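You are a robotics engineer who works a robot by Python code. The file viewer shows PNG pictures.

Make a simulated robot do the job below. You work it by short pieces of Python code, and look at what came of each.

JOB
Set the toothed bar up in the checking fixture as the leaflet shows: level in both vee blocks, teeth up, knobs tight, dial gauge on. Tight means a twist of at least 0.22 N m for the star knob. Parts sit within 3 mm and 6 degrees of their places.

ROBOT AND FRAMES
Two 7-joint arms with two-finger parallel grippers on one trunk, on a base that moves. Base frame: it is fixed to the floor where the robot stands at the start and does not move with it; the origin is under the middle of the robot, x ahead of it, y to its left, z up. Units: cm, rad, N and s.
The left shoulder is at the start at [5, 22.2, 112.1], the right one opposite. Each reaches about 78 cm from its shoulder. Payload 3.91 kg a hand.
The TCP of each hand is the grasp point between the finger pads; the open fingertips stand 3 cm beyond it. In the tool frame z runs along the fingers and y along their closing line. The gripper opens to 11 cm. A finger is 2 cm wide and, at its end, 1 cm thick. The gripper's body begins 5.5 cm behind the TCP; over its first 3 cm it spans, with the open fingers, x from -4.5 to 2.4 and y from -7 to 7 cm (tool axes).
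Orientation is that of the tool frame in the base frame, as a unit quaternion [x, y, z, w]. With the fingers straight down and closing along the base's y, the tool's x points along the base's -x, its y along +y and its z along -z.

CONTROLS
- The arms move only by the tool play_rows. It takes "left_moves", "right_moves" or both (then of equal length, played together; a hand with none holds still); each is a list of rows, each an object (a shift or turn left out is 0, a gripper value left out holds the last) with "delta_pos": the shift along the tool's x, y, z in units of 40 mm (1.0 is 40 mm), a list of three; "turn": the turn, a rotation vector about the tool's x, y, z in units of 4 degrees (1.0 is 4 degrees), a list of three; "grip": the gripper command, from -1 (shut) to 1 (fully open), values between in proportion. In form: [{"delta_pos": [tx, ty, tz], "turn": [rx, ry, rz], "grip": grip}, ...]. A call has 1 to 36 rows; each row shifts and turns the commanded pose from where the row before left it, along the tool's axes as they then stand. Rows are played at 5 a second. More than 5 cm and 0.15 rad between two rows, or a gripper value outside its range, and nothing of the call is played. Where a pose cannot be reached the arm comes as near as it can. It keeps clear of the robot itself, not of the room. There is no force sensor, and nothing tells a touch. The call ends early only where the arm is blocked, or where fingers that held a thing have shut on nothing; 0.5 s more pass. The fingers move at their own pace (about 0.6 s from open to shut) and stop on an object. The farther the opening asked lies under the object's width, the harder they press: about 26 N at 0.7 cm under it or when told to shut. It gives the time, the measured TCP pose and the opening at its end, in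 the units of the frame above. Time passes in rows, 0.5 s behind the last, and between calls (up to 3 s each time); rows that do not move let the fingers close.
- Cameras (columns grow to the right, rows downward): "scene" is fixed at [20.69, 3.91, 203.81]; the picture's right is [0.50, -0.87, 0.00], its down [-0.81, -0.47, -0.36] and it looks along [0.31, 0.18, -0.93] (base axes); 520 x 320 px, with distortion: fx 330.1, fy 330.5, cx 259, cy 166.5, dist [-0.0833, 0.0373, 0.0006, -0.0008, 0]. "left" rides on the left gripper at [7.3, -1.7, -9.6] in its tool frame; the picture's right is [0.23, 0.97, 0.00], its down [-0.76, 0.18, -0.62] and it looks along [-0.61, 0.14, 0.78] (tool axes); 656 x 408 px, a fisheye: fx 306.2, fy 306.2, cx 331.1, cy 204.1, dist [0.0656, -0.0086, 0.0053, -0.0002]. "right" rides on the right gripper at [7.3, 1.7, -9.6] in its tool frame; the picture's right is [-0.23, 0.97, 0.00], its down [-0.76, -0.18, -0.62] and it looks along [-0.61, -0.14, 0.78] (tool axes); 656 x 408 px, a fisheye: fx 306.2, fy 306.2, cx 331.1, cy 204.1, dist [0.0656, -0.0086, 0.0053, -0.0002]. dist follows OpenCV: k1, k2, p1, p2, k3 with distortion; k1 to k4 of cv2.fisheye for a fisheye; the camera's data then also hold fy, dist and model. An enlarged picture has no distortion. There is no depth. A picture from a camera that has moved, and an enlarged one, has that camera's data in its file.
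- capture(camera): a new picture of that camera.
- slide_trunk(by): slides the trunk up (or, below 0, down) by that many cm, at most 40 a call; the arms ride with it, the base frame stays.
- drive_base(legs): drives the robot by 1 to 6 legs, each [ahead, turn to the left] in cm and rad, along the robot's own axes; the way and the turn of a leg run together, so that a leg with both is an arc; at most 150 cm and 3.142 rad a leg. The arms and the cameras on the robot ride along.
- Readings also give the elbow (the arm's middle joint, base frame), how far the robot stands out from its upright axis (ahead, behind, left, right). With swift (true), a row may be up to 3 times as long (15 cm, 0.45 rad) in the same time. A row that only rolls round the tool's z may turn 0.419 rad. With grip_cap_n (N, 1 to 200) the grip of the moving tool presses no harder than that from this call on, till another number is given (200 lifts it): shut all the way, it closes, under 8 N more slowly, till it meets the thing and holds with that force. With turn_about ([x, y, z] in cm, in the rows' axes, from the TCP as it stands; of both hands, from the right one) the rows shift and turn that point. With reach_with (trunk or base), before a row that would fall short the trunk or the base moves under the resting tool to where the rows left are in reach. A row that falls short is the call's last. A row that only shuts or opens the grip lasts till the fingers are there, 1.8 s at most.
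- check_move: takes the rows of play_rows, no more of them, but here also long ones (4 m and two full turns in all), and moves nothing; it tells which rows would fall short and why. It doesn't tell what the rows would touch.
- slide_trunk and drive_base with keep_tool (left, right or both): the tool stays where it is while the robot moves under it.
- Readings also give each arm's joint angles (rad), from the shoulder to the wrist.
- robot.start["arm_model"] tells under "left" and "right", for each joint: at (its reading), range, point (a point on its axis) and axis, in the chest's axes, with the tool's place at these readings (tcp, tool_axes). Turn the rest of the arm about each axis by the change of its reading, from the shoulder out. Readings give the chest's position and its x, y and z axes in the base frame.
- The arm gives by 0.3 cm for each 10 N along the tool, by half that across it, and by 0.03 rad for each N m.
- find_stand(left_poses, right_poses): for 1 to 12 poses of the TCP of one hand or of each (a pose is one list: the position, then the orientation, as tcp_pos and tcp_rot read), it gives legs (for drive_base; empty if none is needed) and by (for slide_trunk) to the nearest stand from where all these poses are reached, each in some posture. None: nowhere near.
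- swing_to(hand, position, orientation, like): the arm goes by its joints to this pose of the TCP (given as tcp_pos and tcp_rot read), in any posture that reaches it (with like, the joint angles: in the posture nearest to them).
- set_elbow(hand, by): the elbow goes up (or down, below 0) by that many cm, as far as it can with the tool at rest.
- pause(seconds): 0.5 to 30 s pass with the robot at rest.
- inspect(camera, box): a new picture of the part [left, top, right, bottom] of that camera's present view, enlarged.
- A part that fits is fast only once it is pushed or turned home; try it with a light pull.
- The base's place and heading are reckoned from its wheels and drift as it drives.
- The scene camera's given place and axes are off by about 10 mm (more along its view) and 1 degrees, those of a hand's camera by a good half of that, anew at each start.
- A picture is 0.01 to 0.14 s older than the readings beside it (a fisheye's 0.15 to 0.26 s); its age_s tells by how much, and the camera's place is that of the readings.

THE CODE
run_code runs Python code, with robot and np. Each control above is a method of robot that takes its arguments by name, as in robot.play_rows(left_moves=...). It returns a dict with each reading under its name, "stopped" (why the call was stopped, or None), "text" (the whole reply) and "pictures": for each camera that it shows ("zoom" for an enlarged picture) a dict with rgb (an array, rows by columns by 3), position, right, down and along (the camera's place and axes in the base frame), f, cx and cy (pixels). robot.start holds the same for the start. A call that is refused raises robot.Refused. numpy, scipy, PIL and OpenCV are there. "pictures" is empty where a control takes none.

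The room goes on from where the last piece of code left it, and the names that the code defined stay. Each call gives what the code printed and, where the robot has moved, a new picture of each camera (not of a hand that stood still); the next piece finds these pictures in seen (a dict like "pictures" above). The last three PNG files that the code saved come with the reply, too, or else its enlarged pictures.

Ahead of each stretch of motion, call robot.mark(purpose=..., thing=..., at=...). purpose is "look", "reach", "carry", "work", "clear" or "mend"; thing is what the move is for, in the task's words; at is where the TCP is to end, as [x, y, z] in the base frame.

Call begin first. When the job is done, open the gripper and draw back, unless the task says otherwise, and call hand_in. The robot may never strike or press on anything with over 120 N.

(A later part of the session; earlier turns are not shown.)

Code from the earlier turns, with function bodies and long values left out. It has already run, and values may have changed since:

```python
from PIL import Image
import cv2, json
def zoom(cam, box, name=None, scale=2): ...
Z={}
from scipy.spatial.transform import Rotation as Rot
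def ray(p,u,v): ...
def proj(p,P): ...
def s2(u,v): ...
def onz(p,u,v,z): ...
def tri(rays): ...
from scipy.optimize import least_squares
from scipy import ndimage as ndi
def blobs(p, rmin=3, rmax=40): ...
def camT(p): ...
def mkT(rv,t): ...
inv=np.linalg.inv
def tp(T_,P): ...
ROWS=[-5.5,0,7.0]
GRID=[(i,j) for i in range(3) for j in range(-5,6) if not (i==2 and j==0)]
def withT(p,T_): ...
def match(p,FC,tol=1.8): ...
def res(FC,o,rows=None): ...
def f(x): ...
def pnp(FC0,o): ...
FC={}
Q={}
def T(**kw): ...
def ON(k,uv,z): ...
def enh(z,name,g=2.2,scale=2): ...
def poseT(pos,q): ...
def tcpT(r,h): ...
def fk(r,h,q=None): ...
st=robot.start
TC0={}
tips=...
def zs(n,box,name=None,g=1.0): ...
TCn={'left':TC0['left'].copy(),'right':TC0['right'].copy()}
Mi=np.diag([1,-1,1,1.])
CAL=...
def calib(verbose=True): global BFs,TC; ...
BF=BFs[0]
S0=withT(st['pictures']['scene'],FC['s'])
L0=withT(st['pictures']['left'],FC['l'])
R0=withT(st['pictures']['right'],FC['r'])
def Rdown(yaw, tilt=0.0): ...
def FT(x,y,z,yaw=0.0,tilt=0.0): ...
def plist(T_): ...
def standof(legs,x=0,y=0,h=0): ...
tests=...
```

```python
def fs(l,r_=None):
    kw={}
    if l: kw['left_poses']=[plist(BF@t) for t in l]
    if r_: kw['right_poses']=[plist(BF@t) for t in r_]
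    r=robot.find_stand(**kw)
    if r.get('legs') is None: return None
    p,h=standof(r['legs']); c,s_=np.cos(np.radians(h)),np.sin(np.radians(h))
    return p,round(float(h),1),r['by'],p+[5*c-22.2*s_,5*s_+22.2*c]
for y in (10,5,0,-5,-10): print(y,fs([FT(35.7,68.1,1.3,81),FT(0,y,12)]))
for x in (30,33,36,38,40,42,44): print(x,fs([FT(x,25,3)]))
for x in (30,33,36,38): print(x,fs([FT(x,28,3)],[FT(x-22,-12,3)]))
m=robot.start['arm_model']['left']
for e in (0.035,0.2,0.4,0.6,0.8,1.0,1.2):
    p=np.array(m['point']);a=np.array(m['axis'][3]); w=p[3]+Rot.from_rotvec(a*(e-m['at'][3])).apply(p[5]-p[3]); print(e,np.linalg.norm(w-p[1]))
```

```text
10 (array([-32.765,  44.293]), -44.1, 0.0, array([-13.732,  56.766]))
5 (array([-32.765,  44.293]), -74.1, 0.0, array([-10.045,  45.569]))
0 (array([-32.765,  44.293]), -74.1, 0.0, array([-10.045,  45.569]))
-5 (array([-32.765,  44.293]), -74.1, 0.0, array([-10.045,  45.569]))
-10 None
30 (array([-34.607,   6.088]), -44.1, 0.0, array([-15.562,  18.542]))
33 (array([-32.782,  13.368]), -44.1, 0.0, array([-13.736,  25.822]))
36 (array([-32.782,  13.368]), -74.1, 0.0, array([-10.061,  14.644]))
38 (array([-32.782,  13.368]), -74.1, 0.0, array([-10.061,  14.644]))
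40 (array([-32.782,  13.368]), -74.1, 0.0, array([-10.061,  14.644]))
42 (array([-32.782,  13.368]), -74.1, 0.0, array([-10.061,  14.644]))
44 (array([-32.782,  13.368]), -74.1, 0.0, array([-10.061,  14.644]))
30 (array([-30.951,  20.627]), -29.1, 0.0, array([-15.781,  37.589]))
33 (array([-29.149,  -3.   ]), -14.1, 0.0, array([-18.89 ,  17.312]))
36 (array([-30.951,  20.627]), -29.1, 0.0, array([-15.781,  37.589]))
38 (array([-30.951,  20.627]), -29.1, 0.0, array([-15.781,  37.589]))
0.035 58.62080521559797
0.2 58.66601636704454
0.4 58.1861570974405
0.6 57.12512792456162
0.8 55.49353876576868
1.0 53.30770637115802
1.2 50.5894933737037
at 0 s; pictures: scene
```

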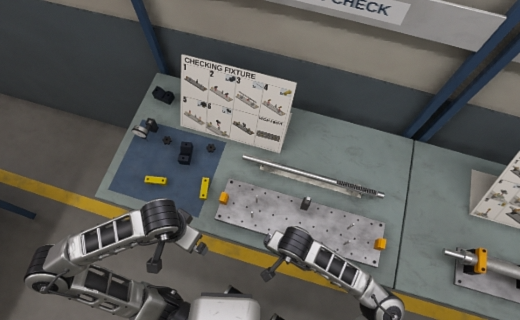

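```python
zs('scl',[138,162,218,212],'a1.png')
print('clampB',[ON('lP',uv,0.1)[:2] for uv in [(669,536),(861,505),(635,510),(905,465),(893,532),(631,574)]])
print('post',T(sM=(450,304),rM=(640,1140)),T(sM=(537,327),rM=(748,1099)),T(sM=(537,327),rM=(640,1140)),T(sM=(450,304),rM=(748,1099)),T(sM=(470,219),rM=(789,1173)))
print('post base',ON('sM',(416,368),0),ON('sM',(500,393),0),ON('rM',(607,943),0),ON('rM',(705,905),0))
for z in (9.5,10,10.5,11): print(z,ON('sM',(522,236),z))
for z in (5,6,7,8): print(z,[ON('gauge',uv,z)[:2] for uv in [(476,205),(573,232),(531,325),(432,298)]])
def rows_to(T0,T1,n=1,grip=None):
    rv=Rot.from_matrix(T0[:3,:3].T@T1[:3,:3]).as_rotvec(); Ts=[]
    for i in range(1,n+1):
        T_=np.eye(4);T_[:3,:3]=T0[:3,:3]@Rot.from_rotvec(rv*i/n).as_matrix();T_[:3,3]=T0[:3,3]+(T1[:3,3]-T0[:3,3])*i/n;Ts.append(T_)
    return rows_of(T0,Ts,grip)
def rows_of(T0,Ts,grip=None):
    out=[]
    for i,T_ in enumerate(Ts):
        D=inv(T0)@T_; row={'delta_pos':[float(v) for v in D[:3,3]/4],'turn':[float(v) for v in np.degrees(Rot.from_matrix(D[:3,:3]).as_rotvec())/4]}
        g=grip[i] if isinstance(grip,(list,np.ndarray)) else grip
        if g is not None: row['grip']=float(g)
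        out.append(row);T0=T_
    return out
stand=mkT([0,0,np.radians(-29)],[-31,18.5,-88])
EQ=inv(stand)
cur=tcpT(st,'left'); print((stand@cur)[:3,3])
way=[FT(5,45,28,70),FT(30,66,18,171,-20),FT(35.7,68.1,1.3,171.2,-20),FT(30,66,18,171,-20),FT(15,30,18,130,-20),FT(0,-17,13,90,-20),FT(0,-17,4,90,-20),FT(0,-17,14,90,-20),FT(12,20,16,95),FT(13.5,49,12,100),FT(13.5,49,1.5,100),FT(13.5,49,12,100),FT(10,25,14,95),FT(0,17,13,90),FT(0,17,4,90)]
rows=rows_of(cur,[EQ@w for w in way])
r=robot.check_move(left_moves=rows); print(r['text'])
```

```text
clampB [array([ 0.489, 53.214]), array([-0.62 , 58.894]), array([-0.462, 51.894]), array([-2.03 , 59.763]), array([ 0.364, 60.236]), array([ 1.908, 52.382])]
post (array([4.204, 0.149, 8.114]), [1.13, 1.13]) (array([ 5.348, -0.089,  6.317]), [1.22, 1.22]) (array([ 5.007, -1.251,  6.878]), [0.0, 0.0]) (array([4.956, 1.186, 6.865]), [0.04, 0.04]) (array([7.423, 1.23 , 6.9  ]), [0.03, 0.03])
post base [4.966 1.207 0.   ] [ 4.954 -1.263  0.   ] [ 5.02  -1.261  0.   ] [5.04  1.285 0.   ]
9.5 [ 6.498 -0.075  9.5  ]
10 [ 6.332 -0.038 10.   ]
10.5 [ 6.165 -0.001 10.5  ]
11 [ 5.999  0.036 11.   ]
5 [array([21.671, 67.198]), array([21.667, 64.55 ]), array([18.9  , 64.476]), array([18.883, 67.151])]
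6 [array([21.215, 66.666]), array([21.212, 64.041]), array([18.469, 63.967]), array([18.453, 66.619])]
7 [array([20.76 , 66.133]), array([20.756, 63.532]), array([18.039, 63.459]), array([18.022, 66.086])]
8 [array([20.304, 65.601]), array([20.301, 63.024]), array([17.608, 62.951]), array([17.592, 65.554])]
[ 1.196 29.637 37.72 ]
left hand would fall short: row 6, 7, 8, 9 (row 6: the arm would meet the other arm; short by 25.6 cm and 0.367 rad; another posture of the arm reaches the last pose; with reach_with the robot looks for a place from which the rows are in reach)
at 0 s; pictures: scene, a1.png
```

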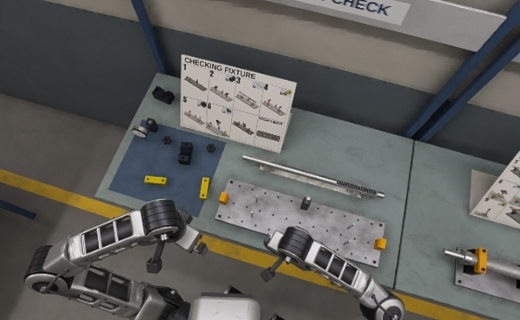

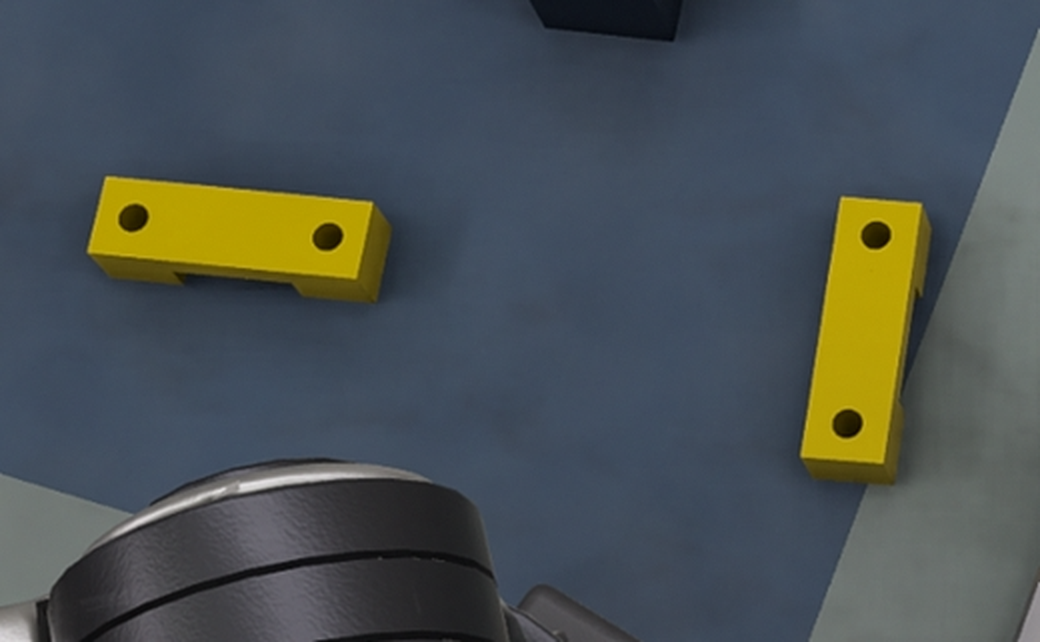

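```python
curR=tcpT(st,'right'); print((stand@curR)[:3,3])
def chk(wl,wr,tag='',dz=0):
    E=mkT([0,0,0],[0,0,-dz])@EQ
    n=max(len(wl),len(wr)); wl=wl+[wl[-1]]*(n-len(wl)); wr=wr+[wr[-1]]*(n-len(wr))
    try:
        r=robot.check_move(left_moves=rows_of(cur,[E@w for w in wl]),right_moves=rows_of(curR,[E@w for w in wr])); print(tag,dz,r['text'])
    except Exception as e: print(tag,'ERR',e)
PR=FT(-17,-37,22,30)
chk(way,[FT(-8,-20,25,0),PR],'vees')
for dz in (0,6,10):
    chk([FT(5,45,28,70),FT(2.4,37.2,12,102),FT(2.4,37.2,1.2,102),FT(2.4,37.2,14,102),FT(6,15,15,95),FT(0,-17,13,90),FT(0,-17,7,90),FT(6,15,17,120),FT(5,45,15,170),FT(0,56,10,191),FT(0,56,1.2,191),FT(0,56,10,191),FT(7,36,14,140),FT(0,17,13,90),FT(0,17,7,90)],[FT(-8,-20,25,0),PR],'clamps',dz)
    chk([FT(5,45,28,70),FT(18.6,40.5,1.2,120),FT(14,25,16,120),FT(2.9,-17,14,210),FT(2.9,-17,10,210),FT(2.9,-17,10,110),FT(2.9,-17,10,10),FT(2.9,-17,10,-90)],[FT(-8,-20,25,0),PR],'knobR',dz)
    chk([FT(5,45,28,70),FT(20.4,66,18,180),FT(20.4,66,5,180),FT(20.4,66,14,180),FT(12,30,22,180),FT(6.2,0,20,180),FT(6.2,0,11,180)],[FT(-8,-20,25,0),PR],'gauge',dz)
    for yr,tl in ((90,0),(-90,0)):
        chk([FT(5,35,28,70),FT(18,10,12,90),FT(18,10,3,90),FT(18,10,16,90),FT(0,10,16,90),FT(0,10,5,90)],[FT(0,-15,25,yr/2),FT(18,-9,12,yr),FT(18,-9,3,yr),FT(18,-9,16,yr),FT(0,-9,16,yr),FT(0,-9,5,yr)],'bar%d'%yr,dz)
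```

```text
[-0.471  3.281 25.42 ]
vees 0 left hand would fall short: row 6, 7, 8, 9 (row 6: joint 1, 2 at its end (1 is at the shoulder); short by 20.9 cm and 0.297 rad; another posture of the arm reaches the last pose; with reach_with the robot looks for a place from which the rows are in reach)
right hand would fall short: row 2, 3, 4, 5, 6, 7, 8, 9, 10, 11, 12, 13, 14, 15 (row 2: joint 6, 7 at its end (1 is at the shoulder); short by 12.3 cm and 0.349 rad; another posture of the arm reaches the last pose; with reach_with the robot looks for a place from which the rows are in reach)
clamps 0 left hand would fall short: row 2, 3, 4, 5 (row 2: joint 4 at its end (1 is at the shoulder); short by 3.9 cm and 0.122 rad; another posture of the arm reaches the last pose; with reach_with the robot looks for a place from which the rows are in reach)
right hand would fall short: row 2, 3, 4, 5, 6, 7, 8, 9, 10, 11, 12, 13, 14, 15 (row 2: joint 6, 7 at its end (1 is at the shoulder); short by 12.3 cm and 0.332 rad; another posture of the arm reaches the last pose; with reach_with the robot looks for a place from which the rows are in reach)
knobR 0 left hand would fall short: row 8 (row 8: joint 7 at its end (1 is at the shoulder); short by 0.1 cm and 0.087 rad; the last pose is in reach with the trunk moved by 10.0 cm; with reach_with the robot looks for a place from which the rows are in reach)
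right hand would fall short: row 2, 3, 4, 5, 6, 7, 8 (row 2: joint 6, 7 at its end (1 is at the shoulder); short by 12.3 cm and 0.332 rad; another posture of the arm reaches the last pose; with reach_with the robot looks for a place from which the rows are in reach)
gauge 0 left hand would fall short: row 6, 7 (row 6: joint 1, 2 at its end (1 is at the shoulder); short by 9.0 cm and 0.0 rad; the last pose is in reach with the trunk moved by 5.0 cm; with reach_with the robot looks for a place from which the rows are in reach)
right hand would fall short: row 2, 3, 4, 5, 6, 7 (row 2: joint 6, 7 at its end (1 is at the shoulder); short by 12.3 cm and 0.332 rad; another posture of the arm reaches the last pose; with reach_with the robot looks for a place from which the rows are in reach)
bar90 0 left hand would fall short: row 3, 5, 6 (row 3: joint 1, 2 at its end (1 is at the shoulder); short by 2.3 cm and 0.0 rad; the last pose is in reach with the trunk moved by 5.0 cm; with reach_with the robot looks for a place from which the rows are in reach)
right hand would fall short: row 1, 2, 3, 4, 5, 6 (row 1: joint 6, 7 at its end (1 is at the shoulder); short by 3.1 cm and 0.209 rad; another posture of the arm reaches the last pose; with reach_with the robot looks for a place from which the rows are in reach)
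bar-90 0 left hand would fall short: row 3, 5, 6 (row 3: joint 1, 2 at its end (1 is at the shoulder); short by 2.3 cm and 0.0 rad; the last pose is in reach with the trunk moved by 5.0 cm; with reach_with the robot looks for a place from which the rows are in reach)
clamps 6 left hand would fall short: row 2, 3, 4, 5, 9, 14 (row 2: joint 4 at its end (1 is at the shoulder); short by 8.0 cm and 0.244 rad; another posture of the arm reaches the last pose; with reach_with the robot looks for a place from which the rows are in reach)
right hand would fall short: row 2, 3, 4, 5, 6, 7, 8, 9, 10, 11, 12, 13, 14, 15 (row 2: joint 6, 7 at its end (1 is at the shoulder); short by 11.9 cm and 0.314 rad; another posture of the arm reaches the last pose; with reach_with the robot looks for a place from which the rows are in reach)
knobR 6 left hand would fall short: row 8 (row 8: joint 7 at its end (1 is at the shoulder); short by 0.0 cm and 0.087 rad; the last pose is in reach with the trunk moved by 5.0 cm; with reach_with the robot looks for a place from which the rows are in reach)
right hand would fall short: row 2, 3, 4, 5, 6, 7, 8 (row 2: joint 6, 7 at its end (1 is at the shoulder); short by 11.9 cm and 0.314 rad; another posture of the arm reaches the last pose; with reach_with the robot looks for a place from which the rows are in reach)
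gauge 6 left hand would fall short: row 6, 7 (row 6: joint 1, 2 at its end (1 is at the shoulder); short by 8.6 cm and 0.0 rad; another posture of the arm reaches the last pose; with reach_with the robot looks for a place from which the rows are in reach)
right hand would fall short: row 2, 3, 4, 5, 6, 7 (row 2: joint 6, 7 at its end (1 is at the shoulder); short by 12.0 cm and 0.314 rad; another posture of the arm reaches the last pose; with reach_with the robot looks for a place from which the rows are in reach)
bar90 6 left hand would fall short: row 3, 4, 5, 6 (row 3: joint 1, 2 at its end (1 is at the shoulder); short by 8.0 cm and 0.0 rad; another posture of the arm reaches the last pose; with reach_with the robot looks for a place from which the rows are in reach)
right hand would fall short: row 1, 2, 3, 4, 5, 6 (row 1: joint 6, 7 at its end (1 is at the shoulder); short by 2.9 cm and 0.192 rad; another posture of the arm reaches the last pose; with reach_with the robot looks for a place from which the rows are in reach)
bar-90 6 left hand would fall short: row 3, 4, 5, 6 (row 3: joint 1, 2 at its end (1 is at the shoulder); short by 8.0 cm and 0.0 rad; another posture of the arm reaches the last pose; with reach_with the robot looks for a place from which the rows are in reach)
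clamps 10 left hand would fall short: row 2, 3, 4, 5, 9, 10, 14 (row 2: joint 4 at its end (1 is at the shoulder); short by 10.6 cm and 0.332 rad; another posture of the arm reaches the last pose; with reach_with the robot looks for a place from which the rows are in reach)
right hand would fall short: row 2, 3, 4, 5, 6, 7, 8, 9, 10, 11, 12, 13, 14, 15 (row 2: joint 6, 7 at its end (1 is at the shoulder); short by 12.1 cm and 0.332 rad; another posture of the arm reaches the last pose; with reach_with the robot looks for a place from which the rows are in reach)
knobR 10 left hand would fall short: row 8 (row 8: joint 7 at its end (1 is at the shoulder); short by 0.1 cm and 0.105 rad; another posture of the arm reaches the last pose; with reach_with the robot looks for a place from which the rows are in reach)
right hand would fall short: row 2, 3, 4, 5, 6, 7, 8 (row 2: joint 6, 7 at its end (1 is at the shoulder); short by 12.1 cm and 0.332 rad; another posture of the arm reaches the last pose; with reach_with the robot looks for a place from which the rows are in reach)
gauge 10 right hand would fall short: row 2, 3, 4, 5, 6, 7 (row 2: joint 6, 7 at its end (1 is at the shoulder); short by 12.0 cm and 0.332 rad; another posture of the arm reaches the last pose; with reach_with the robot looks for a place from which the rows are in reach)
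bar90 10 left hand would fall short: row 2, 3, 4, 5, 6 (row 2: joint 1, 2 at its end (1 is at the shoulder); short by 1.3 cm and 0.017 rad; another posture of the arm reaches the last pose; with reach_with the robot looks for a place from which the rows are in reach)
right hand would fall short: row 1, 2, 3, 4, 5, 6 (row 1: joint 7 at its end (1 is at the shoulder); short by 3.2 cm and 0.192 rad; another posture of the arm reaches the last pose; with reach_with the robot looks for a place from which the rows are in reach)
bar-90 10 left hand would fall short: row 2, 3, 4, 5, 6 (row 2: joint 1, 2 at its end (1 is at the shoulder); short by 1.3 cm and 0.017 rad; another posture of the arm reaches the last pose; with reach_with the robot looks for a place from which the rows are in reach)
at 0 s; pictures: scene
```

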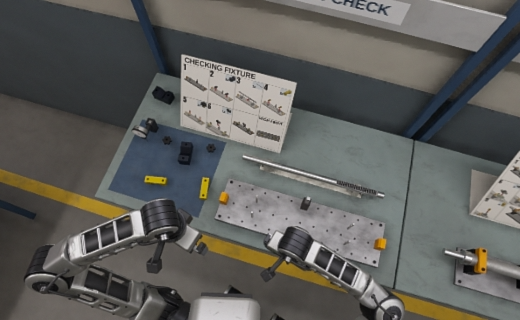

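```python
AM=robot.start['arm_model']
def fkc(h,q,pts=False):
    m=AM[h]; T_=np.eye(4); P=[]
    for i in range(7):
        a=np.array(m['axis'][i]);a=a/np.linalg.norm(a);p=np.array(m['point'][i]); R=Rot.from_rotvec(a*(q[i]-m['at'][i])).as_matrix()
        P.append(tp(T_,p)); E=np.eye(4);E[:3,:3]=R;E[:3,3]=p-R@p; T_=T_@E
    M=np.eye(4);M[:3,:3]=np.array(m['tool_axes']).T;M[:3,3]=m['tcp']
    return (T_@M,np.array(P)) if pts else T_@M
def ik(h,Tc,q0,w=0.02):
    rg=np.array(AM[h]['range']); q0=np.clip(q0,rg[:,0]+1e-3,rg[:,1]-1e-3)
    def f(q):
        E=inv(Tc)@fkc(h,q); return np.r_[E[:3,3],30*Rot.from_matrix(E[:3,:3]).as_rotvec(),w*(q-q0)]
    s=least_squares(f,q0,bounds=(rg[:,0],rg[:,1])); return s.x,float(np.linalg.norm(s.fun[:6]))
qr=np.array(AM['right']['at'])
import itertools
Tm=Mi@fkc('right',qr)@Mi
for sg in itertools.product([1,-1],repeat=4):
    q=qr*np.array([1,1,sg[0],1,sg[1],sg[2],sg[3]]); E=inv(Tm)@fkc('left',q)
    if np.linalg.norm(E[:3,3])<2: print(sg,E[:3,3],Rot.from_matrix(E[:3,:3]).as_rotvec())
def chkm(wl,tag='',dz=0):
    E=mkT([0,0,0],[0,0,-dz])@EQ
    r=robot.check_move(right_moves=rows_of(curR,[Mi@E@w@Mi for w in wl])); print(tag,dz,r['text'][:200])
pre=[FT(5,5,25,60)]
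print((stand@Mi@curR@Mi)[:3,3])
for dz in (0,5,10):
    chkm(pre+way,'vees',dz)
    chkm(pre+[FT(10,25,20,70),FT(2.4,37.2,12,102),FT(2.4,37.2,1.2,102),FT(2.4,37.2,14,102),FT(6,15,15,95),FT(0,-17,13,90),FT(0,-17,7,90),FT(6,15,17,120),FT(10,45,15,170),FT(0,56,10,191),FT(0,56,1.2,191),FT(0,56,10,191),FT(10,36,14,140),FT(0,17,13,90),FT(0,17,7,90)],'clamps',dz)
    chkm(pre+[FT(10,25,20,70),FT(18.6,40.5,1.2,120),FT(14,25,16,120),FT(2.9,-17,14,240),FT(2.9,-17,10,240),FT(2.9,-17,10,110),FT(2.9,-17,10,10),FT(2.9,-17,10,-60)],'knobR',dz)
    chkm(pre+[FT(10,25,20,70),FT(18.6,40.5,1.2,120),FT(14,25,16,120),FT(2.9,17,14,220),FT(2.9,17,10,220),FT(2.9,17,10,110),FT(2.9,17,10,10),FT(2.9,17,10,-80)],'knobL',dz)
    chkm(pre+[FT(10,25,20,100),FT(20.4,66,18,180),FT(20.4,66,5,180),FT(20.4,66,14,180),FT(12,30,22,180),FT(6.2,0,20,180),FT(6.2,0,11,180)],'gauge',dz)
    chkm(pre+[FT(18,10,12,90),FT(18,10,3,90),FT(18,10,16,90),FT(0,10,16,90),FT(0,10,5,90)],'bar',dz)
```

```text
(1, 1, 1, 1) [ 0.006 -0.006  0.009] [-0.  0. -0.]
(1, 1, 1, -1) [ 0.004 -0.009  0.009] [-0.    -0.    -3.018]
[-1.915  0.675 25.42 ]
vees 0 right hand would fall short: row 2, 3, 4, 5, 6 (row 2: joint 1, 6 at its end (1 is at the shoulder); short by 11.2 cm and 0.052 rad; another posture of the arm reaches the last pose; with reach_with t
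clamps 0 right hand would fall short: row 3, 4, 5, 6 (row 3: joint 4 at its end (1 is at the shoulder); short by 3.8 cm and 0.122 rad; another posture of the arm reaches the last pose; with reach_with the robo
knobR 0 every row is in reach
knobL 0 every row is in reach
gauge 0 right hand would fall short: row 3, 4, 5, 6 (row 3: joint 1, 6 at its end (1 is at the shoulder); short by 28.5 cm and 0.942 rad; another posture of the arm reaches the last pose; with reach_with the 
bar 0 every row is in reach
vees 5 right hand would fall short: row 2, 3, 4, 5, 6 (row 2: joint 1, 6 at its end (1 is at the shoulder); short by 9.9 cm and 0.035 rad; another posture of the arm reaches the last pose; with reach_with th
clamps 5 right hand would fall short: row 3, 4, 5, 6 (row 3: joint 4 at its end (1 is at the shoulder); short by 6.2 cm and 0.209 rad; another posture of the arm reaches the last pose; with reach_with the robo
knobR 5 every row is in reach
knobL 5 every row is in reach
gauge 5 every row is in reach
bar 5 every row is in reach
vees 10 every row is in reach
clamps 10 right hand would fall short: row 3, 4, 5, 6 (row 3: joint 4 at its end (1 is at the shoulder); short by 7.3 cm and 0.244 rad; another posture of the arm reaches the last pose; with reach_with the robo
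knobR 10 every row is in reach
knobL 10 every row is in reach
gauge 10 every row is in reach
bar 10 every row is in reach
at 0 s; pictures: scene
```

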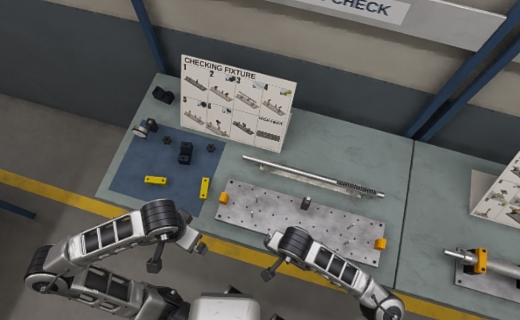

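```python
goal=np.array([-31.4,19.0]); gh=-29.0
dh=np.radians(gh)+np.arctan2(BF[1,0],BF[0,0])
s=least_squares(lambda x:standof([[3,x[0]],[x[1],0],[3,dh-x[0]]])[0]-goal,[0.8,14])
legs=[[3.0,float(s.x[0])],[float(s.x[1]),0.0],[3.0,float(dh-s.x[0])]]; print(legs,standof(legs))
stand=mkT([0,0,np.radians(gh)],[*goal,-88])
robot.mark(purpose='reach',thing='vee block',at=[float(v) for v in (BF@stand@cur)[:3,3]])
R_=robot.drive_base(legs=legs); print(R_['text'])
```

```text
[[3.0, 0.8636267193065368], [14.787930247571671, 0.0], [3.0, -1.1236136137386428]] (array([-31.4,  19. ]), np.float64(-29.00000000000001))
time_s: 6.4
left_tcp_pos: [43.57, 32.32, 125.56]
left_tcp_rot: [0.127, 0.992, 0.0, 0.0]
left_gripper_width: 10.98
left_joint angles: [0.188, 2.349, 0.656, 1.902, -0.483, 1.897, -2.405]
left_elbow: [28.01, 53.94, 133.63]
right_tcp_pos: [48.35, 6.32, 113.37]
right_tcp_rot: [0.127, 0.992, 0.0, 0.0]
right_gripper_width: 10.99
right_joint angles: [1.798, 0.138, -1.127, 1.655, -1.281, 2.009, -1.508]
right_elbow: [41.31, -18.74, 119.62]
trunk travel left (down, up): [-36.3, 11.9]
robot x, y, heading: [14.93, 13.74, -0.257]
stands out: [40.2, 29.3, 50.1, 30.5]
chest position: [15.1, 13.54, 112.12]
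chest axes: [[0.9677, -0.252, 0.0003], [0.252, 0.9677, -0.0001], [-0.0002, 0.0001, 1.0]]
at 6 s; pictures: scene, right, left
```

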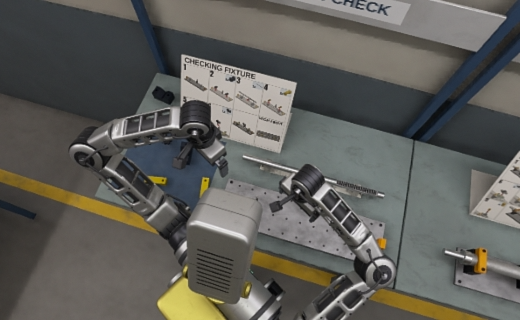

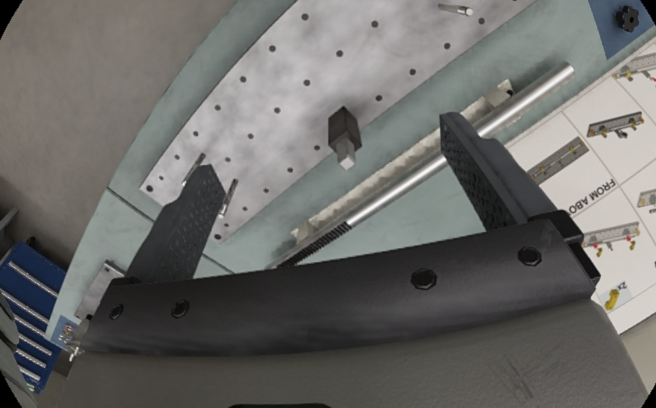

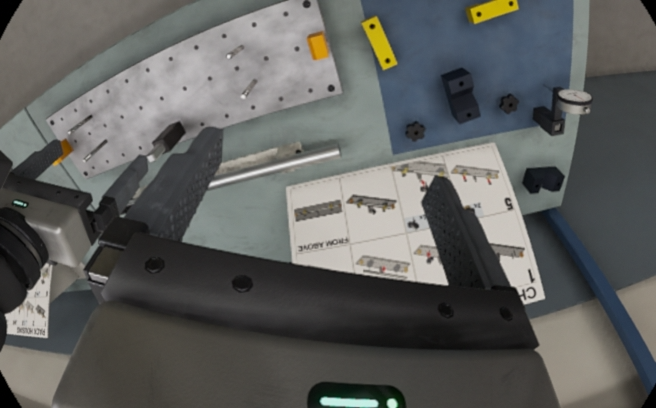

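```python
GP=np.array([[ROWS[i],5*j,0] for i,j in GRID])
def tiny(): Image.new('RGB',(8,8)).save('t.png')
def bodyline(h,u): return (236+(u-130)*0.14) if h=='left' else (280-(u-110)*0.135)
def locate(h,tol=1.8,size=170,add=True,verbose=True):
    p=robot.capture(camera=h)['pictures'][h]
    BT=camT(p)@inv(TCn[h]); FC0=inv(BF)@BT@TC[h]
    q=withT(p,FC0); front=(GP-FC0[:3,3])@FC0[:3,2]>1
    uv=proj(q,GP); ok=front&(uv[:,0]>20)&(uv[:,0]<640)&(uv[:,1]>3)&(uv[:,1]<400)&((uv[:,1]<bodyline(h,uv[:,0]))|(uv[:,0]<90)|(uv[:,0]>560))
    todo=list(uv[ok]); o=[]
    while todo:
        A=np.array(todo); best=None
        for a in A[:,0]:
            for b in A[:,1]:
                m=(A[:,0]>=a)&(A[:,0]<=a+size-50)&(A[:,1]>=b)&(A[:,1]<=b+size-50)
                if best is None or m.sum()>best.sum(): best=m
        c=(A[best].min(0)+A[best].max(0))/2; x0=int(np.clip(c[0]-size/2,0,656-size)); y0=int(np.clip(c[1]-size/2,0,408-size))
        z=zoom(h,[x0,y0,x0+size,y0+size]); o+=match(z,FC0,tol); todo=list(A[~best])
    o=np.array(o).reshape(-1,5)
    n=len(set(map(tuple,o[:,:2])))
    if n<4:
        print('few holes',n); FC[h]=FC0; LAST[h]=dict(BT=BT,o=o); return FC0@inv(TC[h])
    F1,o,e=pnp(FC0,o); FC[h]=F1; n=len(set(map(tuple,o[:,:2]))); LAST[h]=dict(BT=BT,o=o)
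    if add and n>=7: CAL.append(dict(h=h,BT=BT,FC=F1,stand=STAND))
    Ft=F1@inv(TC[h]); E=Ft@inv(inv(BF)@BT)
    if verbose: print(h,'holes',n,'rms %.2f'%e,'TCP',desc(Ft),'vs reading',Ft[:3,3]-(inv(BF)@BT)[:3,3],np.degrees(Rot.from_matrix(E[:3,:3]).as_rotvec()))
    return Ft
def desc(T_):
    e=Rot.from_matrix(T_[:3,:3]@np.diag([-1,1,-1.])).as_euler('ZYX',degrees=True)
    return '(%.2f %.2f %.2f yaw %.2f tilt %.2f roll %.2f)'%(*T_[:3,3],e[0],-e[1],e[2])
LAST={}; STAND=1
locate('left');locate('right'); calib(); BF=BFs[STAND]
def zh(h,n,box,name=None,g=1.0,scale=2):
    Z[n]=zoom(h,box); Q[n]=withT(Z[n],FC[h])
    if name: enh(Z[n],name,g,scale)
zh('left','lg',[505,80,615,200],'a1.png',1.8)
C=np.eye(4);C[:3,:3]=np.array(R_['chest axes']).T;C[:3,3]=R_['chest position']; FCh=inv(BF)@C; print(FCh)
```

```text
left holes 29 rms 0.09 TCP (1.11 29.94 37.64 yaw -28.96 tilt -0.08 roll 0.00) vs reading [ 0.056 -0.422 -0.059] [-0.012  0.059 -0.086]
right holes 25 rms 0.12 TCP (-0.64 3.63 25.36 yaw -28.99 tilt -0.04 roll 0.06) vs reading [ 0.24  -0.534 -0.145] [-0.018 -0.014 -0.41 ]
[-0.001  0.006 -0.009  0.694 -0.205 -0.664  0.002  0.005  0.004 -0.476  0.167  0.065  0.962 88.009 50.034  2.503  0.245 49.82   2.964  0.248]
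[ 0.4 -0.2 -0.  -0.2  0.2  0.6  0.   0.   0.1  0.4  0.9  0.1 -0.6 -0.2 -0.9 -0.5]
[[ 0.   0.4 -0.9 -0.3 -0.2  0.3]
 [-0.  -0.4 -0.4 -0.5  0.1 -0.4]
 [ 1.5 -0.1  0.3  0.1  0.2 -0.4]
 [-1.5  0.1  1.  -0.1 -0.1  1.3]]
[[  0.876   0.482  -0.    -31.059]
 [ -0.482   0.876   0.     18.78 ]
 [  0.     -0.      1.     24.111]
 [  0.      0.      0.      1.   ]]
at 6 s; pictures: a1.png
```

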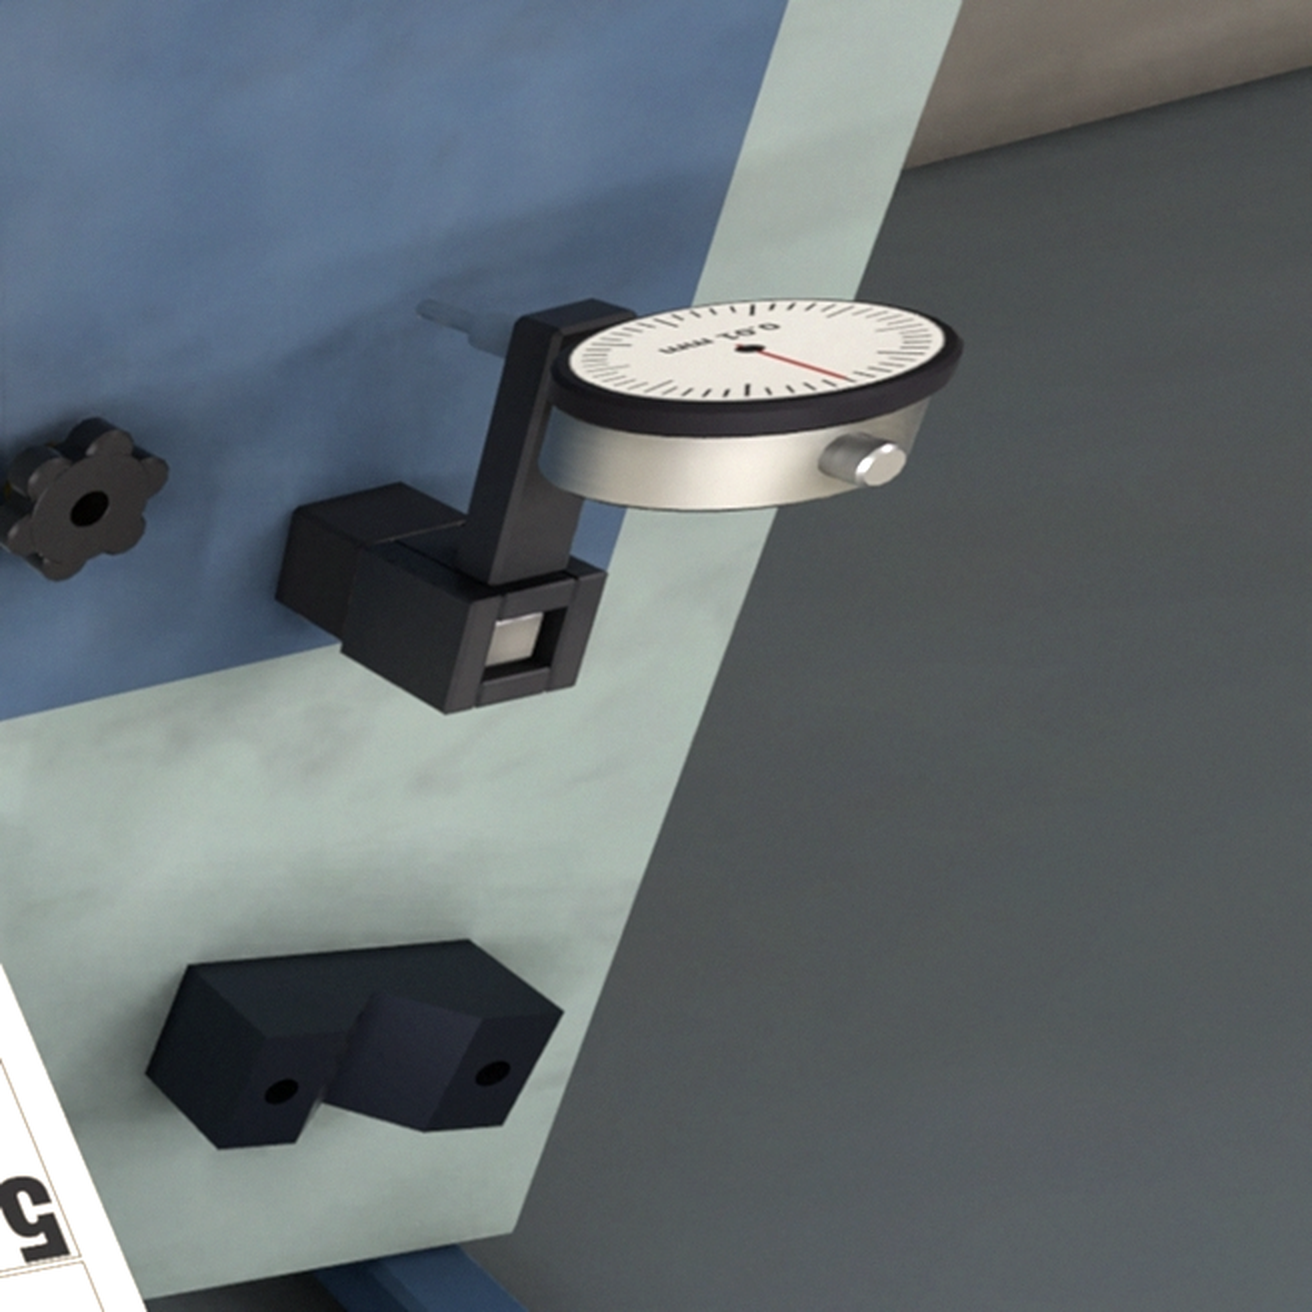

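```python
for n,v in {'v2 h1':dict(v2=(374,214),lg=(492,1073)),'v2 h2':dict(v2=(576,301),lg=(281,1091)),'v2 c':dict(v2=(293,259),lg=(564,1012)),'v2 b':dict(v2=(612,470),lg=(189,966)),
 'sl1':dict(gauge=(476,205),lg=(574,686)),'sl2':dict(gauge=(573,232),lg=(445,714)),'sl3':dict(gauge=(531,325),lg=(472,600)),'sl4':dict(gauge=(432,298),lg=(607,573)),'sl bottom':dict(gauge=(619,309),lg=(341,651)),
 'knobB':dict(v1=(138,158),lg=(89,508)),'cap':dict(gauge=(306,346),lg=(884,465)),'tip':dict(gauge=(477,576),lg=(420,307)),'peg':dict(gauge=(510,267),lg=(517,641))}.items(): print(n,T(**v))
L1=withT(seen['left'],FC['left'])
print('leaflet top',tri([ray(L1,544,299),ray(S0,181,54)]))
# swing plan
q0=np.array(R_['left_joint angles'])
for tgt in (FT(26,64,24,171.2,-22),FT(22,58,26,171.2,-22)):
  for g in ([2.3,1.0,-1.2,1.0,-0.5,1.0,0.0],[1.8,1.2,-1.0,1.0,-1.0,1.0,0.0]):
    q1,e=ik('left',inv(FCh)@tgt,np.array(g)); print(q1,e)
    for t in np.linspace(0,1,6):
        T_,P=fkc('left',q0+(q1-q0)*t,True); print('   ',desc(FCh@T_),tp(FCh,P[3]))
```

```text
v2 h1 (array([36.156, 70.951,  1.846]), [0.0, 0.0])
v2 h2 (array([35.28 , 65.247,  1.831]), [0.0, 0.0])
v2 c (array([34.304, 72.255,  1.948]), [0.0, 0.0])
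v2 b (array([32.97 , 64.297, -1.805]), [0.01, 0.01])
sl1 (array([21.64 , 67.161,  5.07 ]), [0.0, 0.0])
sl2 (array([21.734, 64.599,  4.882]), [0.02, 0.02])
sl3 (array([19.049, 64.669,  4.631]), [0.01, 0.01])
sl4 (array([18.875, 67.114,  5.054]), [0.02, 0.02])
sl bottom (array([21.593, 64.361,  1.321]), [0.01, 0.01])
knobB (array([16.756, 58.432,  0.151]), [0.0, 0.0])
cap (array([13.873, 65.754, 11.906]), [0.0, 0.0])
tip (array([14.22 , 65.745, -0.774]), [0.02, 0.02])
peg (array([20.337, 65.802,  4.76 ]), [0.05, 0.05])
leaflet top (array([40.061, 56.291, 24.318]), [0.16, 0.16])
[ 1.932  1.712 -1.203  1.314 -1.791  1.87  -0.129] 2.492268699178295e-05
    (1.19 29.92 37.66 yaw -28.80 tilt -0.05 roll 0.03) [-8.366 54.873 45.78 ]
    (7.62 39.37 40.04 yaw 18.80 tilt 9.20 roll -13.12) [-11.553  60.049  40.963]
    (12.48 49.77 38.45 yaw 61.79 tilt -2.12 roll -25.46) [-12.385  63.389  34.963]
    (16.93 57.72 33.40 yaw 99.35 tilt -18.86 roll -21.89) [-10.866  64.762  29.315]
    (21.56 62.04 27.62 yaw 137.16 tilt -25.26 roll -8.15) [-7.631 64.45  25.374]
    (26.00 64.00 24.00 yaw 171.20 tilt -22.00 roll 0.00) [-3.777 63.061 23.955]
[ 1.544  1.747 -0.913  1.314 -1.696  1.799 -0.116] 2.2134643695348368e-05
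    (1.19 29.92 37.66 yaw -28.80 tilt -0.05 roll 0.03) [-8.366 54.873 45.78 ]
    (7.85 37.73 39.79 yaw 16.54 tilt 8.31 roll -11.97) [-10.608  59.304  41.725]
    (13.23 46.99 38.91 yaw 58.90 tilt -1.02 roll -23.76) [-11.288  62.413  36.821]
    (17.79 55.18 34.88 yaw 96.97 tilt -16.56 roll -22.09) [-10.35   64.067  31.938]
    (22.01 60.82 29.19 yaw 135.55 tilt -24.29 roll -9.81) [-8.043 64.341 27.92 ]
    (26.00 64.00 24.00 yaw 171.20 tilt -22.00 roll 0.00) [-4.881 63.498 25.428]
[ 1.942  1.764 -1.157  1.617 -1.69   1.971  0.127] 2.529870479655814e-05
    (1.19 29.92 37.66 yaw -28.80 tilt -0.05 roll 0.03) [-8.366 54.873 45.78 ]
    (6.24 38.87 38.96 yaw 18.85 tilt 8.42 roll -9.68) [-11.801  59.952  41.164]
    (9.97 47.74 37.16 yaw 62.22 tilt -0.35 roll -20.51) [-12.967  63.332  35.281]
    (13.59 54.10 32.96 yaw 100.00 tilt -14.79 roll -18.59) [-11.815  64.866  29.574]
    (17.70 57.19 28.52 yaw 136.76 tilt -21.97 roll -8.01) [-8.887 64.787 25.349]
    (22.00 58.00 26.00 yaw 171.20 tilt -22.00 roll 0.00) [-5.171 63.635 23.438]
[ 1.545  1.819 -0.87   1.617 -1.591  1.866  0.135] 2.161779049377396e-05
    (1.19 29.92 37.66 yaw -28.80 tilt -0.05 roll 0.03) [-8.366 54.873 45.78 ]
    (6.48 37.17 38.72 yaw 16.63 tilt 7.59 roll -8.61) [-10.886  59.136  42.029]
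    (10.70 44.95 37.58 yaw 59.32 tilt 0.80 roll -18.95) [-11.963  62.25   37.379]
    (14.41 51.50 34.29 yaw 97.63 tilt -12.48 roll -18.96) [-11.51   64.083  32.598]
    (18.13 55.85 29.94 yaw 135.23 tilt -21.01 roll -9.74) [-9.701 64.677 28.445]
    (22.00 58.00 26.00 yaw 171.20 tilt -22.00 roll 0.00) [-6.949 64.234 25.544]
at 6 s; pictures: none, as the robot has not moved
```

```python
def ik1(h,Tc,q0,q1fix):
    rg=np.array(AM[h]['range'])
    def f(q):
        E=inv(Tc)@fkc(h,q); return np.r_[E[:3,3],30*Rot.from_matrix(E[:3,:3]).as_rotvec(),5*(q[0]-q1fix)]
    s=least_squares(f,q0,bounds=(rg[:,0],rg[:,1])); return s.x,float(np.linalg.norm(s.fun[:6]))
tgt=FT(31.5,68.0,15,171.3,-22)
for f1 in (2.0,2.3,2.5):
    q1,e=ik1('left',inv(FCh)@tgt,np.array([2.3,1.0,-1.2,1.0,-0.5,1.0,0.0]),f1); print(q1,e)
    if f1==2.3:
      qs=q1
      for t in np.linspace(0,1,11):
        T_,P=fkc('left',q0+(q1-q0)*t,True); print('   ',desc(FCh@T_),tp(FCh,P[3]),tp(FCh,P[5]),(FCh@T_@TC['left'])[:3,3])
print(ik1('left',inv(FCh)@FT(35.2,68.2,1.7,171.3,-22),qs,2.3))
```

```text
[ 2.     1.662 -1.584  1.023 -1.707  1.536 -0.313] 4.989842852267622e-14
[ 2.3    1.666 -1.832  1.022 -1.758  1.564 -0.318] 5.325645870360497e-14
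    (1.19 29.92 37.66 yaw -28.80 tilt -0.05 roll 0.03) [-8.366 54.873 45.78 ] [ 1.206 29.906 56.658] [-6.713 32.115 47.878]
    (5.58 34.83 39.64 yaw -2.93 tilt 7.62 roll -8.46) [-10.667  58.097  43.245] [ 3.243 37.744 58.265] [-3.72  34.941 48.866]
    (9.41 41.01 40.35 yaw 22.54 tilt 7.44 roll -19.71) [-12.223  60.776  40.039] [ 4.818 46.035 58.085] [ 0.223 39.001 49.479]
    (12.74 47.56 39.33 yaw 45.30 tilt 0.08 roll -28.42) [-12.942  62.822  36.454] [ 6.299 53.904 56.04 ] [ 4.83  44.122 49.198]
    (15.78 53.59 36.57 yaw 65.11 tilt -11.03 roll -31.64) [-12.808  64.195  32.805] [ 8.04  60.595 52.444] [ 9.849 49.736 47.601]
    (18.71 58.44 32.47 yaw 83.95 tilt -22.01 roll -28.83) [-11.887  64.908  29.4  ] [10.259 65.613 47.903] [15.064 55.092 44.606]
    (21.63 61.84 27.72 yaw 103.65 tilt -29.68 roll -20.88) [-10.316  65.027  26.514] [12.981 68.784 43.141] [20.252 59.561 40.551]
    (24.50 63.94 23.04 yaw 123.72 tilt -32.20 roll -10.70) [-8.291 64.66  24.358] [16.047 70.256 38.837] [25.149 62.89  36.088]
    (27.21 65.23 19.07 yaw 141.96 tilt -30.11 roll -2.57) [-6.047 63.949 23.062] [19.187 70.426 35.495] [29.47  65.27  31.985]
    (29.60 66.37 16.29 yaw 157.47 tilt -25.80 roll 0.98) [-3.835 63.049 22.667] [22.089 69.839 33.397] [32.946 67.212 28.94 ]
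    (31.50 68.00 15.00 yaw 171.30 tilt -22.00 roll 0.00) [-1.893 62.118 23.122] [24.465 69.077 32.616] [35.33  69.321 27.465]
[ 2.5    1.673 -1.993  1.022 -1.796  1.585 -0.323] 7.506882305746585e-14
(array([ 2.265,  1.521, -2.566,  0.809, -1.166,  1.025, -0.463]), 0.1631171608525356)
at 6 s; pictures: none, as the robot has not moved
```

```python
def ikf(h,Tc,q0,j,val):
    rg=np.array(AM[h]['range'])
    def f(q):
        E=inv(Tc)@fkc(h,q); return np.r_[E[:3,3],30*Rot.from_matrix(E[:3,:3]).as_rotvec(),5*(q[j]-val)]
    s=least_squares(f,q0,bounds=(rg[:,0],rg[:,1])); return s.x,float(np.linalg.norm(s.fun[:6]))
for tg in (FT(31.5,68.0,15,171.3,-22),FT(34.5,68.0,13,171.3,-22),FT(35.2,68.2,1.7,171.3,-22)):
  for v in (1.15,1.25,1.35,1.45):
    q1,e=ikf('left',inv(FCh)@tg,np.array([2.6,v,-2.0,1.0,-0.8,1.2,-0.3]),1,v); print(q1,round(e,3),tp(FCh,fkc('left',q1,True)[1][3]))
```

```text
[ 1.986  1.628 -1.572  0.966 -1.703  1.543 -0.336] 0.643 [-1.365 61.847 24.223]
[ 1.985  1.635 -1.572  0.978 -1.704  1.541 -0.331] 0.513 [-1.532 61.94  24.139]
[ 1.985  1.642 -1.571  0.989 -1.704  1.54  -0.327] 0.385 [-1.694 62.029 24.058]
[ 1.985  1.649 -1.571  1.    -1.704  1.538 -0.322] 0.259 [-1.852 62.114 23.979]
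[ 2.661  1.466 -2.566  0.752 -1.419  1.364 -0.422] 0.763 [ 1.242 60.021 27.059]
[ 2.695  1.485 -2.566  0.776 -1.456  1.373 -0.409] 0.572 [ 0.98  60.248 26.681]
[ 2.73   1.503 -2.566  0.799 -1.493  1.383 -0.397] 0.38 [ 0.736 60.455 26.273]
[ 2.765  1.523 -2.566  0.822 -1.531  1.394 -0.386] 0.184 [ 0.507 60.644 25.831]
[ 2.114  1.44  -2.566  0.704 -0.97   1.01  -0.547] 0.686 [ 2.668 59.099 25.246]
[ 2.148  1.458 -2.566  0.73  -1.015  1.011 -0.527] 0.494 [ 2.28  59.411 25.126]
[ 2.182  1.476 -2.566  0.755 -1.059  1.013 -0.507] 0.302 [ 1.897 59.708 24.971]
[ 2.216  1.495 -2.566  0.778 -1.103  1.016 -0.488] 0.109 [ 1.518 59.994 24.78 ]
at 6 s; pictures: none, as the robot has not moved
```

```python
BCh=C.copy(); curR=tcpT(R_,'right')
def chkm(wl,tag='',dz=0,turn=0):
    E=mkT([0,0,-np.radians(turn)],[0,0,-dz])@inv(FCh)
    r=robot.check_move(right_moves=rows_of(curR,[BCh@Mi@E@w@Mi for w in wl])); print(tag,dz,r['text'][:200])
for dz in (0,4,8):
    chkm([FT(12,12,15,70),FT(22,45,15,140,-10),FT(31.5,68,15,171,-22),FT(35.2,68.2,1.7,171.3,-22),FT(33,68,19,171,-22),FT(18,45,18,140,-22),FT(12,10,15,110,-22),FT(0,-17,13,90,-22),FT(0,-17,4,90,-22),FT(0,-17,13,90,-22),FT(10,10,16,95),FT(13.5,49,9,100)],'vees',dz)
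    chkm([FT(12,12,15,70),FT(18,40,14,130),FT(20.4,66,14,180),FT(20.4,66,5,180),FT(20.4,66,11,180),FT(16,30,17,180),FT(6.2,0,17,180),FT(6.2,0,11,180)],'gauge',dz)
tiny()
```

```text
vees 0 every row is in reach
gauge 0 every row is in reach
vees 4 every row is in reach
gauge 4 every row is in reach
vees 8 every row is in reach
gauge 8 every row is in reach
at 6 s; pictures: scene, t.png
```

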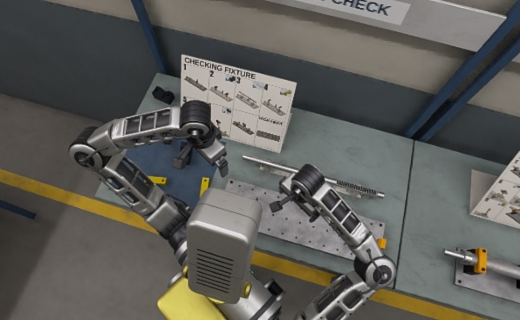

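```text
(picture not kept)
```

```python
tgt=FT(31.5,68.4,14,171.3,-22)
q1,e=ikf('left',inv(FCh)@tgt,np.array([1.7,1.6,-1.4,1.0,-1.6,1.5,-0.3]),0,1.7); print(q1,e)
B=BF@tgt
robot.mark(purpose='reach',thing='vee block',at=[float(v) for v in tp(BF,[35.2,68.2,1.7])])
R_=robot.swing_to(hand='left',position=plist(B)[:3],orientation=plist(B)[3:],like=[float(v) for v in q1]); print(R_['text'])
print(desc(inv(BF)@tcpT(R_,'left')))
```

```text
[ 1.7    1.673 -1.374  1.014 -1.635  1.475 -0.323] 2.713299250971284e-14
time_s: 10.2
left_tcp_pos: [63.56, 77.06, 102.03]
left_tcp_rot: [0.98, 0.049, 0.191, -0.009]
left_gripper_width: 10.98
left_joint angles: [1.553, 1.674, -1.253, 1.012, -1.609, 1.459, -0.318]
left_elbow: [32.16, 62.93, 112.71]
right_tcp_pos: [48.38, 6.3, 113.38]
right_tcp_rot: [0.127, 0.992, 0.0, 0.0]
right_gripper_width: 10.99
right_joint angles: [1.799, 0.136, -1.127, 1.651, -1.279, 2.011, -1.51]
right_elbow: [41.31, -18.74, 119.62]
trunk travel left (down, up): [-36.3, 11.9]
robot x, y, heading: [14.93, 13.73, -0.257]
stands out: [40.2, 29.3, 80.6, 30.5]
chest position: [15.15, 13.58, 111.94]
chest axes: [[0.9677, -0.2521, 0.0], [0.2521, 0.9677, 0.0], [0.0, 0.0, 1.0]]
(31.52 68.45 14.02 yaw 171.52 tilt -22.05 roll 0.07)
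at 10 s; pictures: scene, left
```

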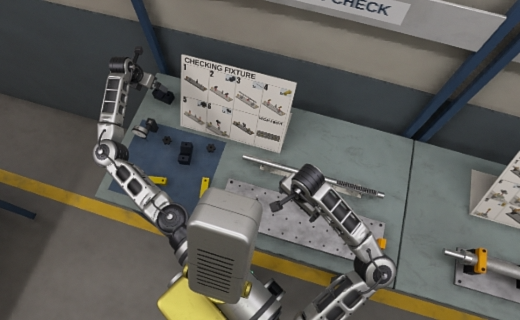

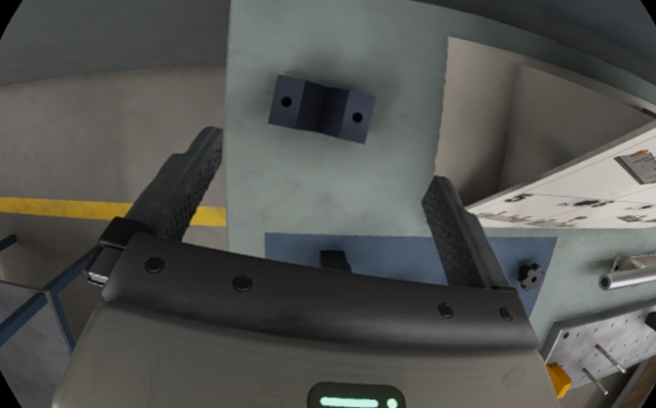

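```python
from scipy.interpolate import PchipInterpolator
def readcam(h):
    p=robot.capture(camera=h)['pictures'][h]; BT=camT(p)@inv(TCn[h]); FC[h]=inv(BF)@BT@TC[h]; return inv(BF)@BT
print(desc(readcam('left')))
zh('left','a',[255,40,395,180],'a1.png',1.6,1)
def darkspot(p,u,v,r):
    g=cv2.GaussianBlur(p['rgb'].astype(np.float32).mean(2),(0,0),1.0)
    Y,X=np.mgrid[:g.shape[0],:g.shape[1]]; d=np.hypot(X-u,Y-v)
    hi=np.median(g[(d>1.35*r)&(d<1.7*r)]); lo=np.percentile(g[d<r],30)
    m=(g<(hi+lo)/2)&(d<2*r); lab,n=ndi.label(m); i=np.argmax([((lab==k)&(d<r)).sum() for k in range(1,n+1)])+1
    m=ndi.binary_fill_holes(lab==i); return X[m].mean(),Y[m].mean(),np.sqrt(m.sum()/np.pi)
for P in ([36.156,70.951,1.82],[35.28,65.247,1.82]):
    uv=proj(Q['a'],P)[0]; dist=(np.array(P)-Q['a']['position'])@Q['a']['along']; u,v,r=darkspot(Z['a'],*uv,0.46*Z['a']['f']/dist); print(uv,u,v,onz(Q['a'],u,v,1.82),'dia',2*r*dist/Z['a']['f'])
def smooth_path(W,vmax=4.0,wmax=7.5,vend=1.0,v0=1.2,acc=1.0,wroll=None):
    # W: list of (x,y,z,yaw,tilt); returns parameter samples, one per row
    W=np.array(W,float); k=vmax/wmax
    def seg(D): return np.maximum(np.linalg.norm(D[:,:3],axis=1),k*np.linalg.norm(D[:,3:],axis=1))
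    s=np.r_[0,np.cumsum(np.maximum(seg(np.diff(W,axis=0)),1e-6))]
    D=PchipInterpolator(s,W)(np.linspace(0,s[-1],800)); S=np.r_[0,np.cumsum(seg(np.diff(D,axis=0)))]; L=S[-1]
    x=[0.0]
    while x[-1]<L-1e-6:
        x.append(x[-1]+min(vmax,np.sqrt(v0**2+2*acc*x[-1]),max(vend,np.sqrt(max(0,vend**2+2*acc*(L-x[-1])))-acc)))
    x=np.array(x)*L/x[-1]
    return np.stack([np.interp(x[1:],S,D[:,i]) for i in range(W.shape[1])],1)
CMD={'left':FT(31.5,68.4,14,171.3,-22),'right':inv(BF)@tcpT(R_,'right')}
PAR={'left':[31.5,68.4,14,171.3,-22],'right':[*CMD['right'][:3,3],-28.8,0]}
def plan(h,W,grip=None,**kw):
    P=smooth_path([PAR[h]]+[list(w)+[0]*(5-len(w)) for w in W],**kw); Ts=[FT(*p) for p in P]
    return dict(h=h,rows=rows_of(CMD[h],Ts,grip),T=Ts[-1],par=list(P[-1]),Ts=Ts,P=P)
def pack(pl):
    n=max(len(p['rows']) for p in pl)
    return {p['h']+'_moves':p['rows']+[{'delta_pos':[0,0,0]}]*(n-len(p['rows'])) for p in pl},n
def check(*pl):
    kw,n=pack(pl); t=robot.check_move(**kw)['text']; print(n,'rows:',t[:400]); return t.startswith('every row')
def go(*pl,**ex):
    global R_
    kw,n=pack(pl); R_=robot.play_rows(**kw,**ex)
    print('t',R_['time_s'],'stopped:',R_['stopped'],'trunk',R_['trunk travel left (down, up)'])
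    if R_['stopped']: print(R_['text'][:600])
    for p in pl:
        h=p['h']; CMD[h]=p['T'];PAR[h]=p['par']
        print(h,'cmd',desc(CMD[h]),'read',desc(inv(BF)@tcpT(R_,h)),'w',R_[h+'_gripper_width'],'q',R_[h+'_joint angles'])
    return R_['stopped'] is None
def mark(purpose,thing,p): robot.mark(purpose=purpose,thing=thing,at=[float(v) for v in tp(BF,p[:3])])
def gw(w): return float(np.clip(w/5.5-1,-1,1))
pL=plan('left',[(34.6,68.25,7,171.3,-22),(35.22,68.17,1.55,171.3,-22)],vmax=1.6,vend=0.6,v0=0.6,acc=0.4)
pR=plan('right',[(-4,-16,23,-50),(-13,-33,21,-72)])
print(len(pL['rows']),len(pR['rows'])); check(pL,pR)
```

```text
(31.53 68.35 14.02 yaw 171.38 tilt -22.16 roll -0.02)
[169.275 309.501] 164.0165717244951 313.73433454168827 [36.076 71.043  1.82 ] dia 0.8977194147111005
[474.251 383.795] 470.21862578080635 386.85008517887564 [35.22  65.318  1.82 ] dia 0.8891930997159333
11 14
14 rows: every row is in reach
at 10 s; pictures: scene, a1.png
```

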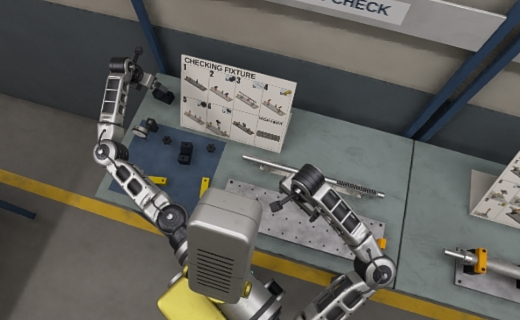

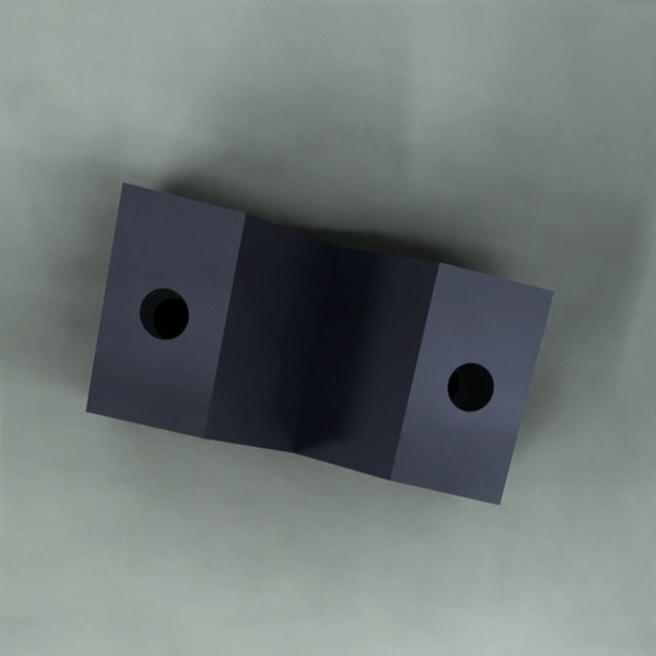

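```python
pL=plan('left',[(34.55,68.35,7,171.3,-22),(35.13,68.29,1.55,171.3,-22)],vmax=1.6,vend=0.6,v0=0.6,acc=0.4)
pL['rows']+=[{'delta_pos':[0,0,0]}]*(13-len(pL['rows']))+[{'grip':-1},{'grip':-1}]
mark('reach','vee block',pL['par'])
go(pL,pR)
print(desc(readcam('left')))
zh('left','a',[180,70,480,330],'a1.png',1.8,1)
```

```text
t 13.8 stopped: None trunk [-36.3, 11.9]
left cmd (35.13 68.29 1.55 yaw 171.30 tilt -22.00 roll 0.00) read (35.10 68.33 1.56 yaw 171.30 tilt -22.05 roll 0.14) w 8.02 q [1.299, 1.531, -1.511, 0.789, -1.258, 1.061, -0.457]
right cmd (-13.00 -33.00 21.00 yaw -72.00 tilt -0.00 roll 0.00) read (-13.24 -32.94 20.88 yaw -71.96 tilt -0.26 roll -0.01) w 10.99 q [2.018, 1.185, -1.609, 1.696, -1.344, 1.92, -1.841]
(35.17 68.25 1.51 yaw 171.33 tilt -22.10 roll 0.08)
at 14 s; pictures: scene, right, left, a1.png
```

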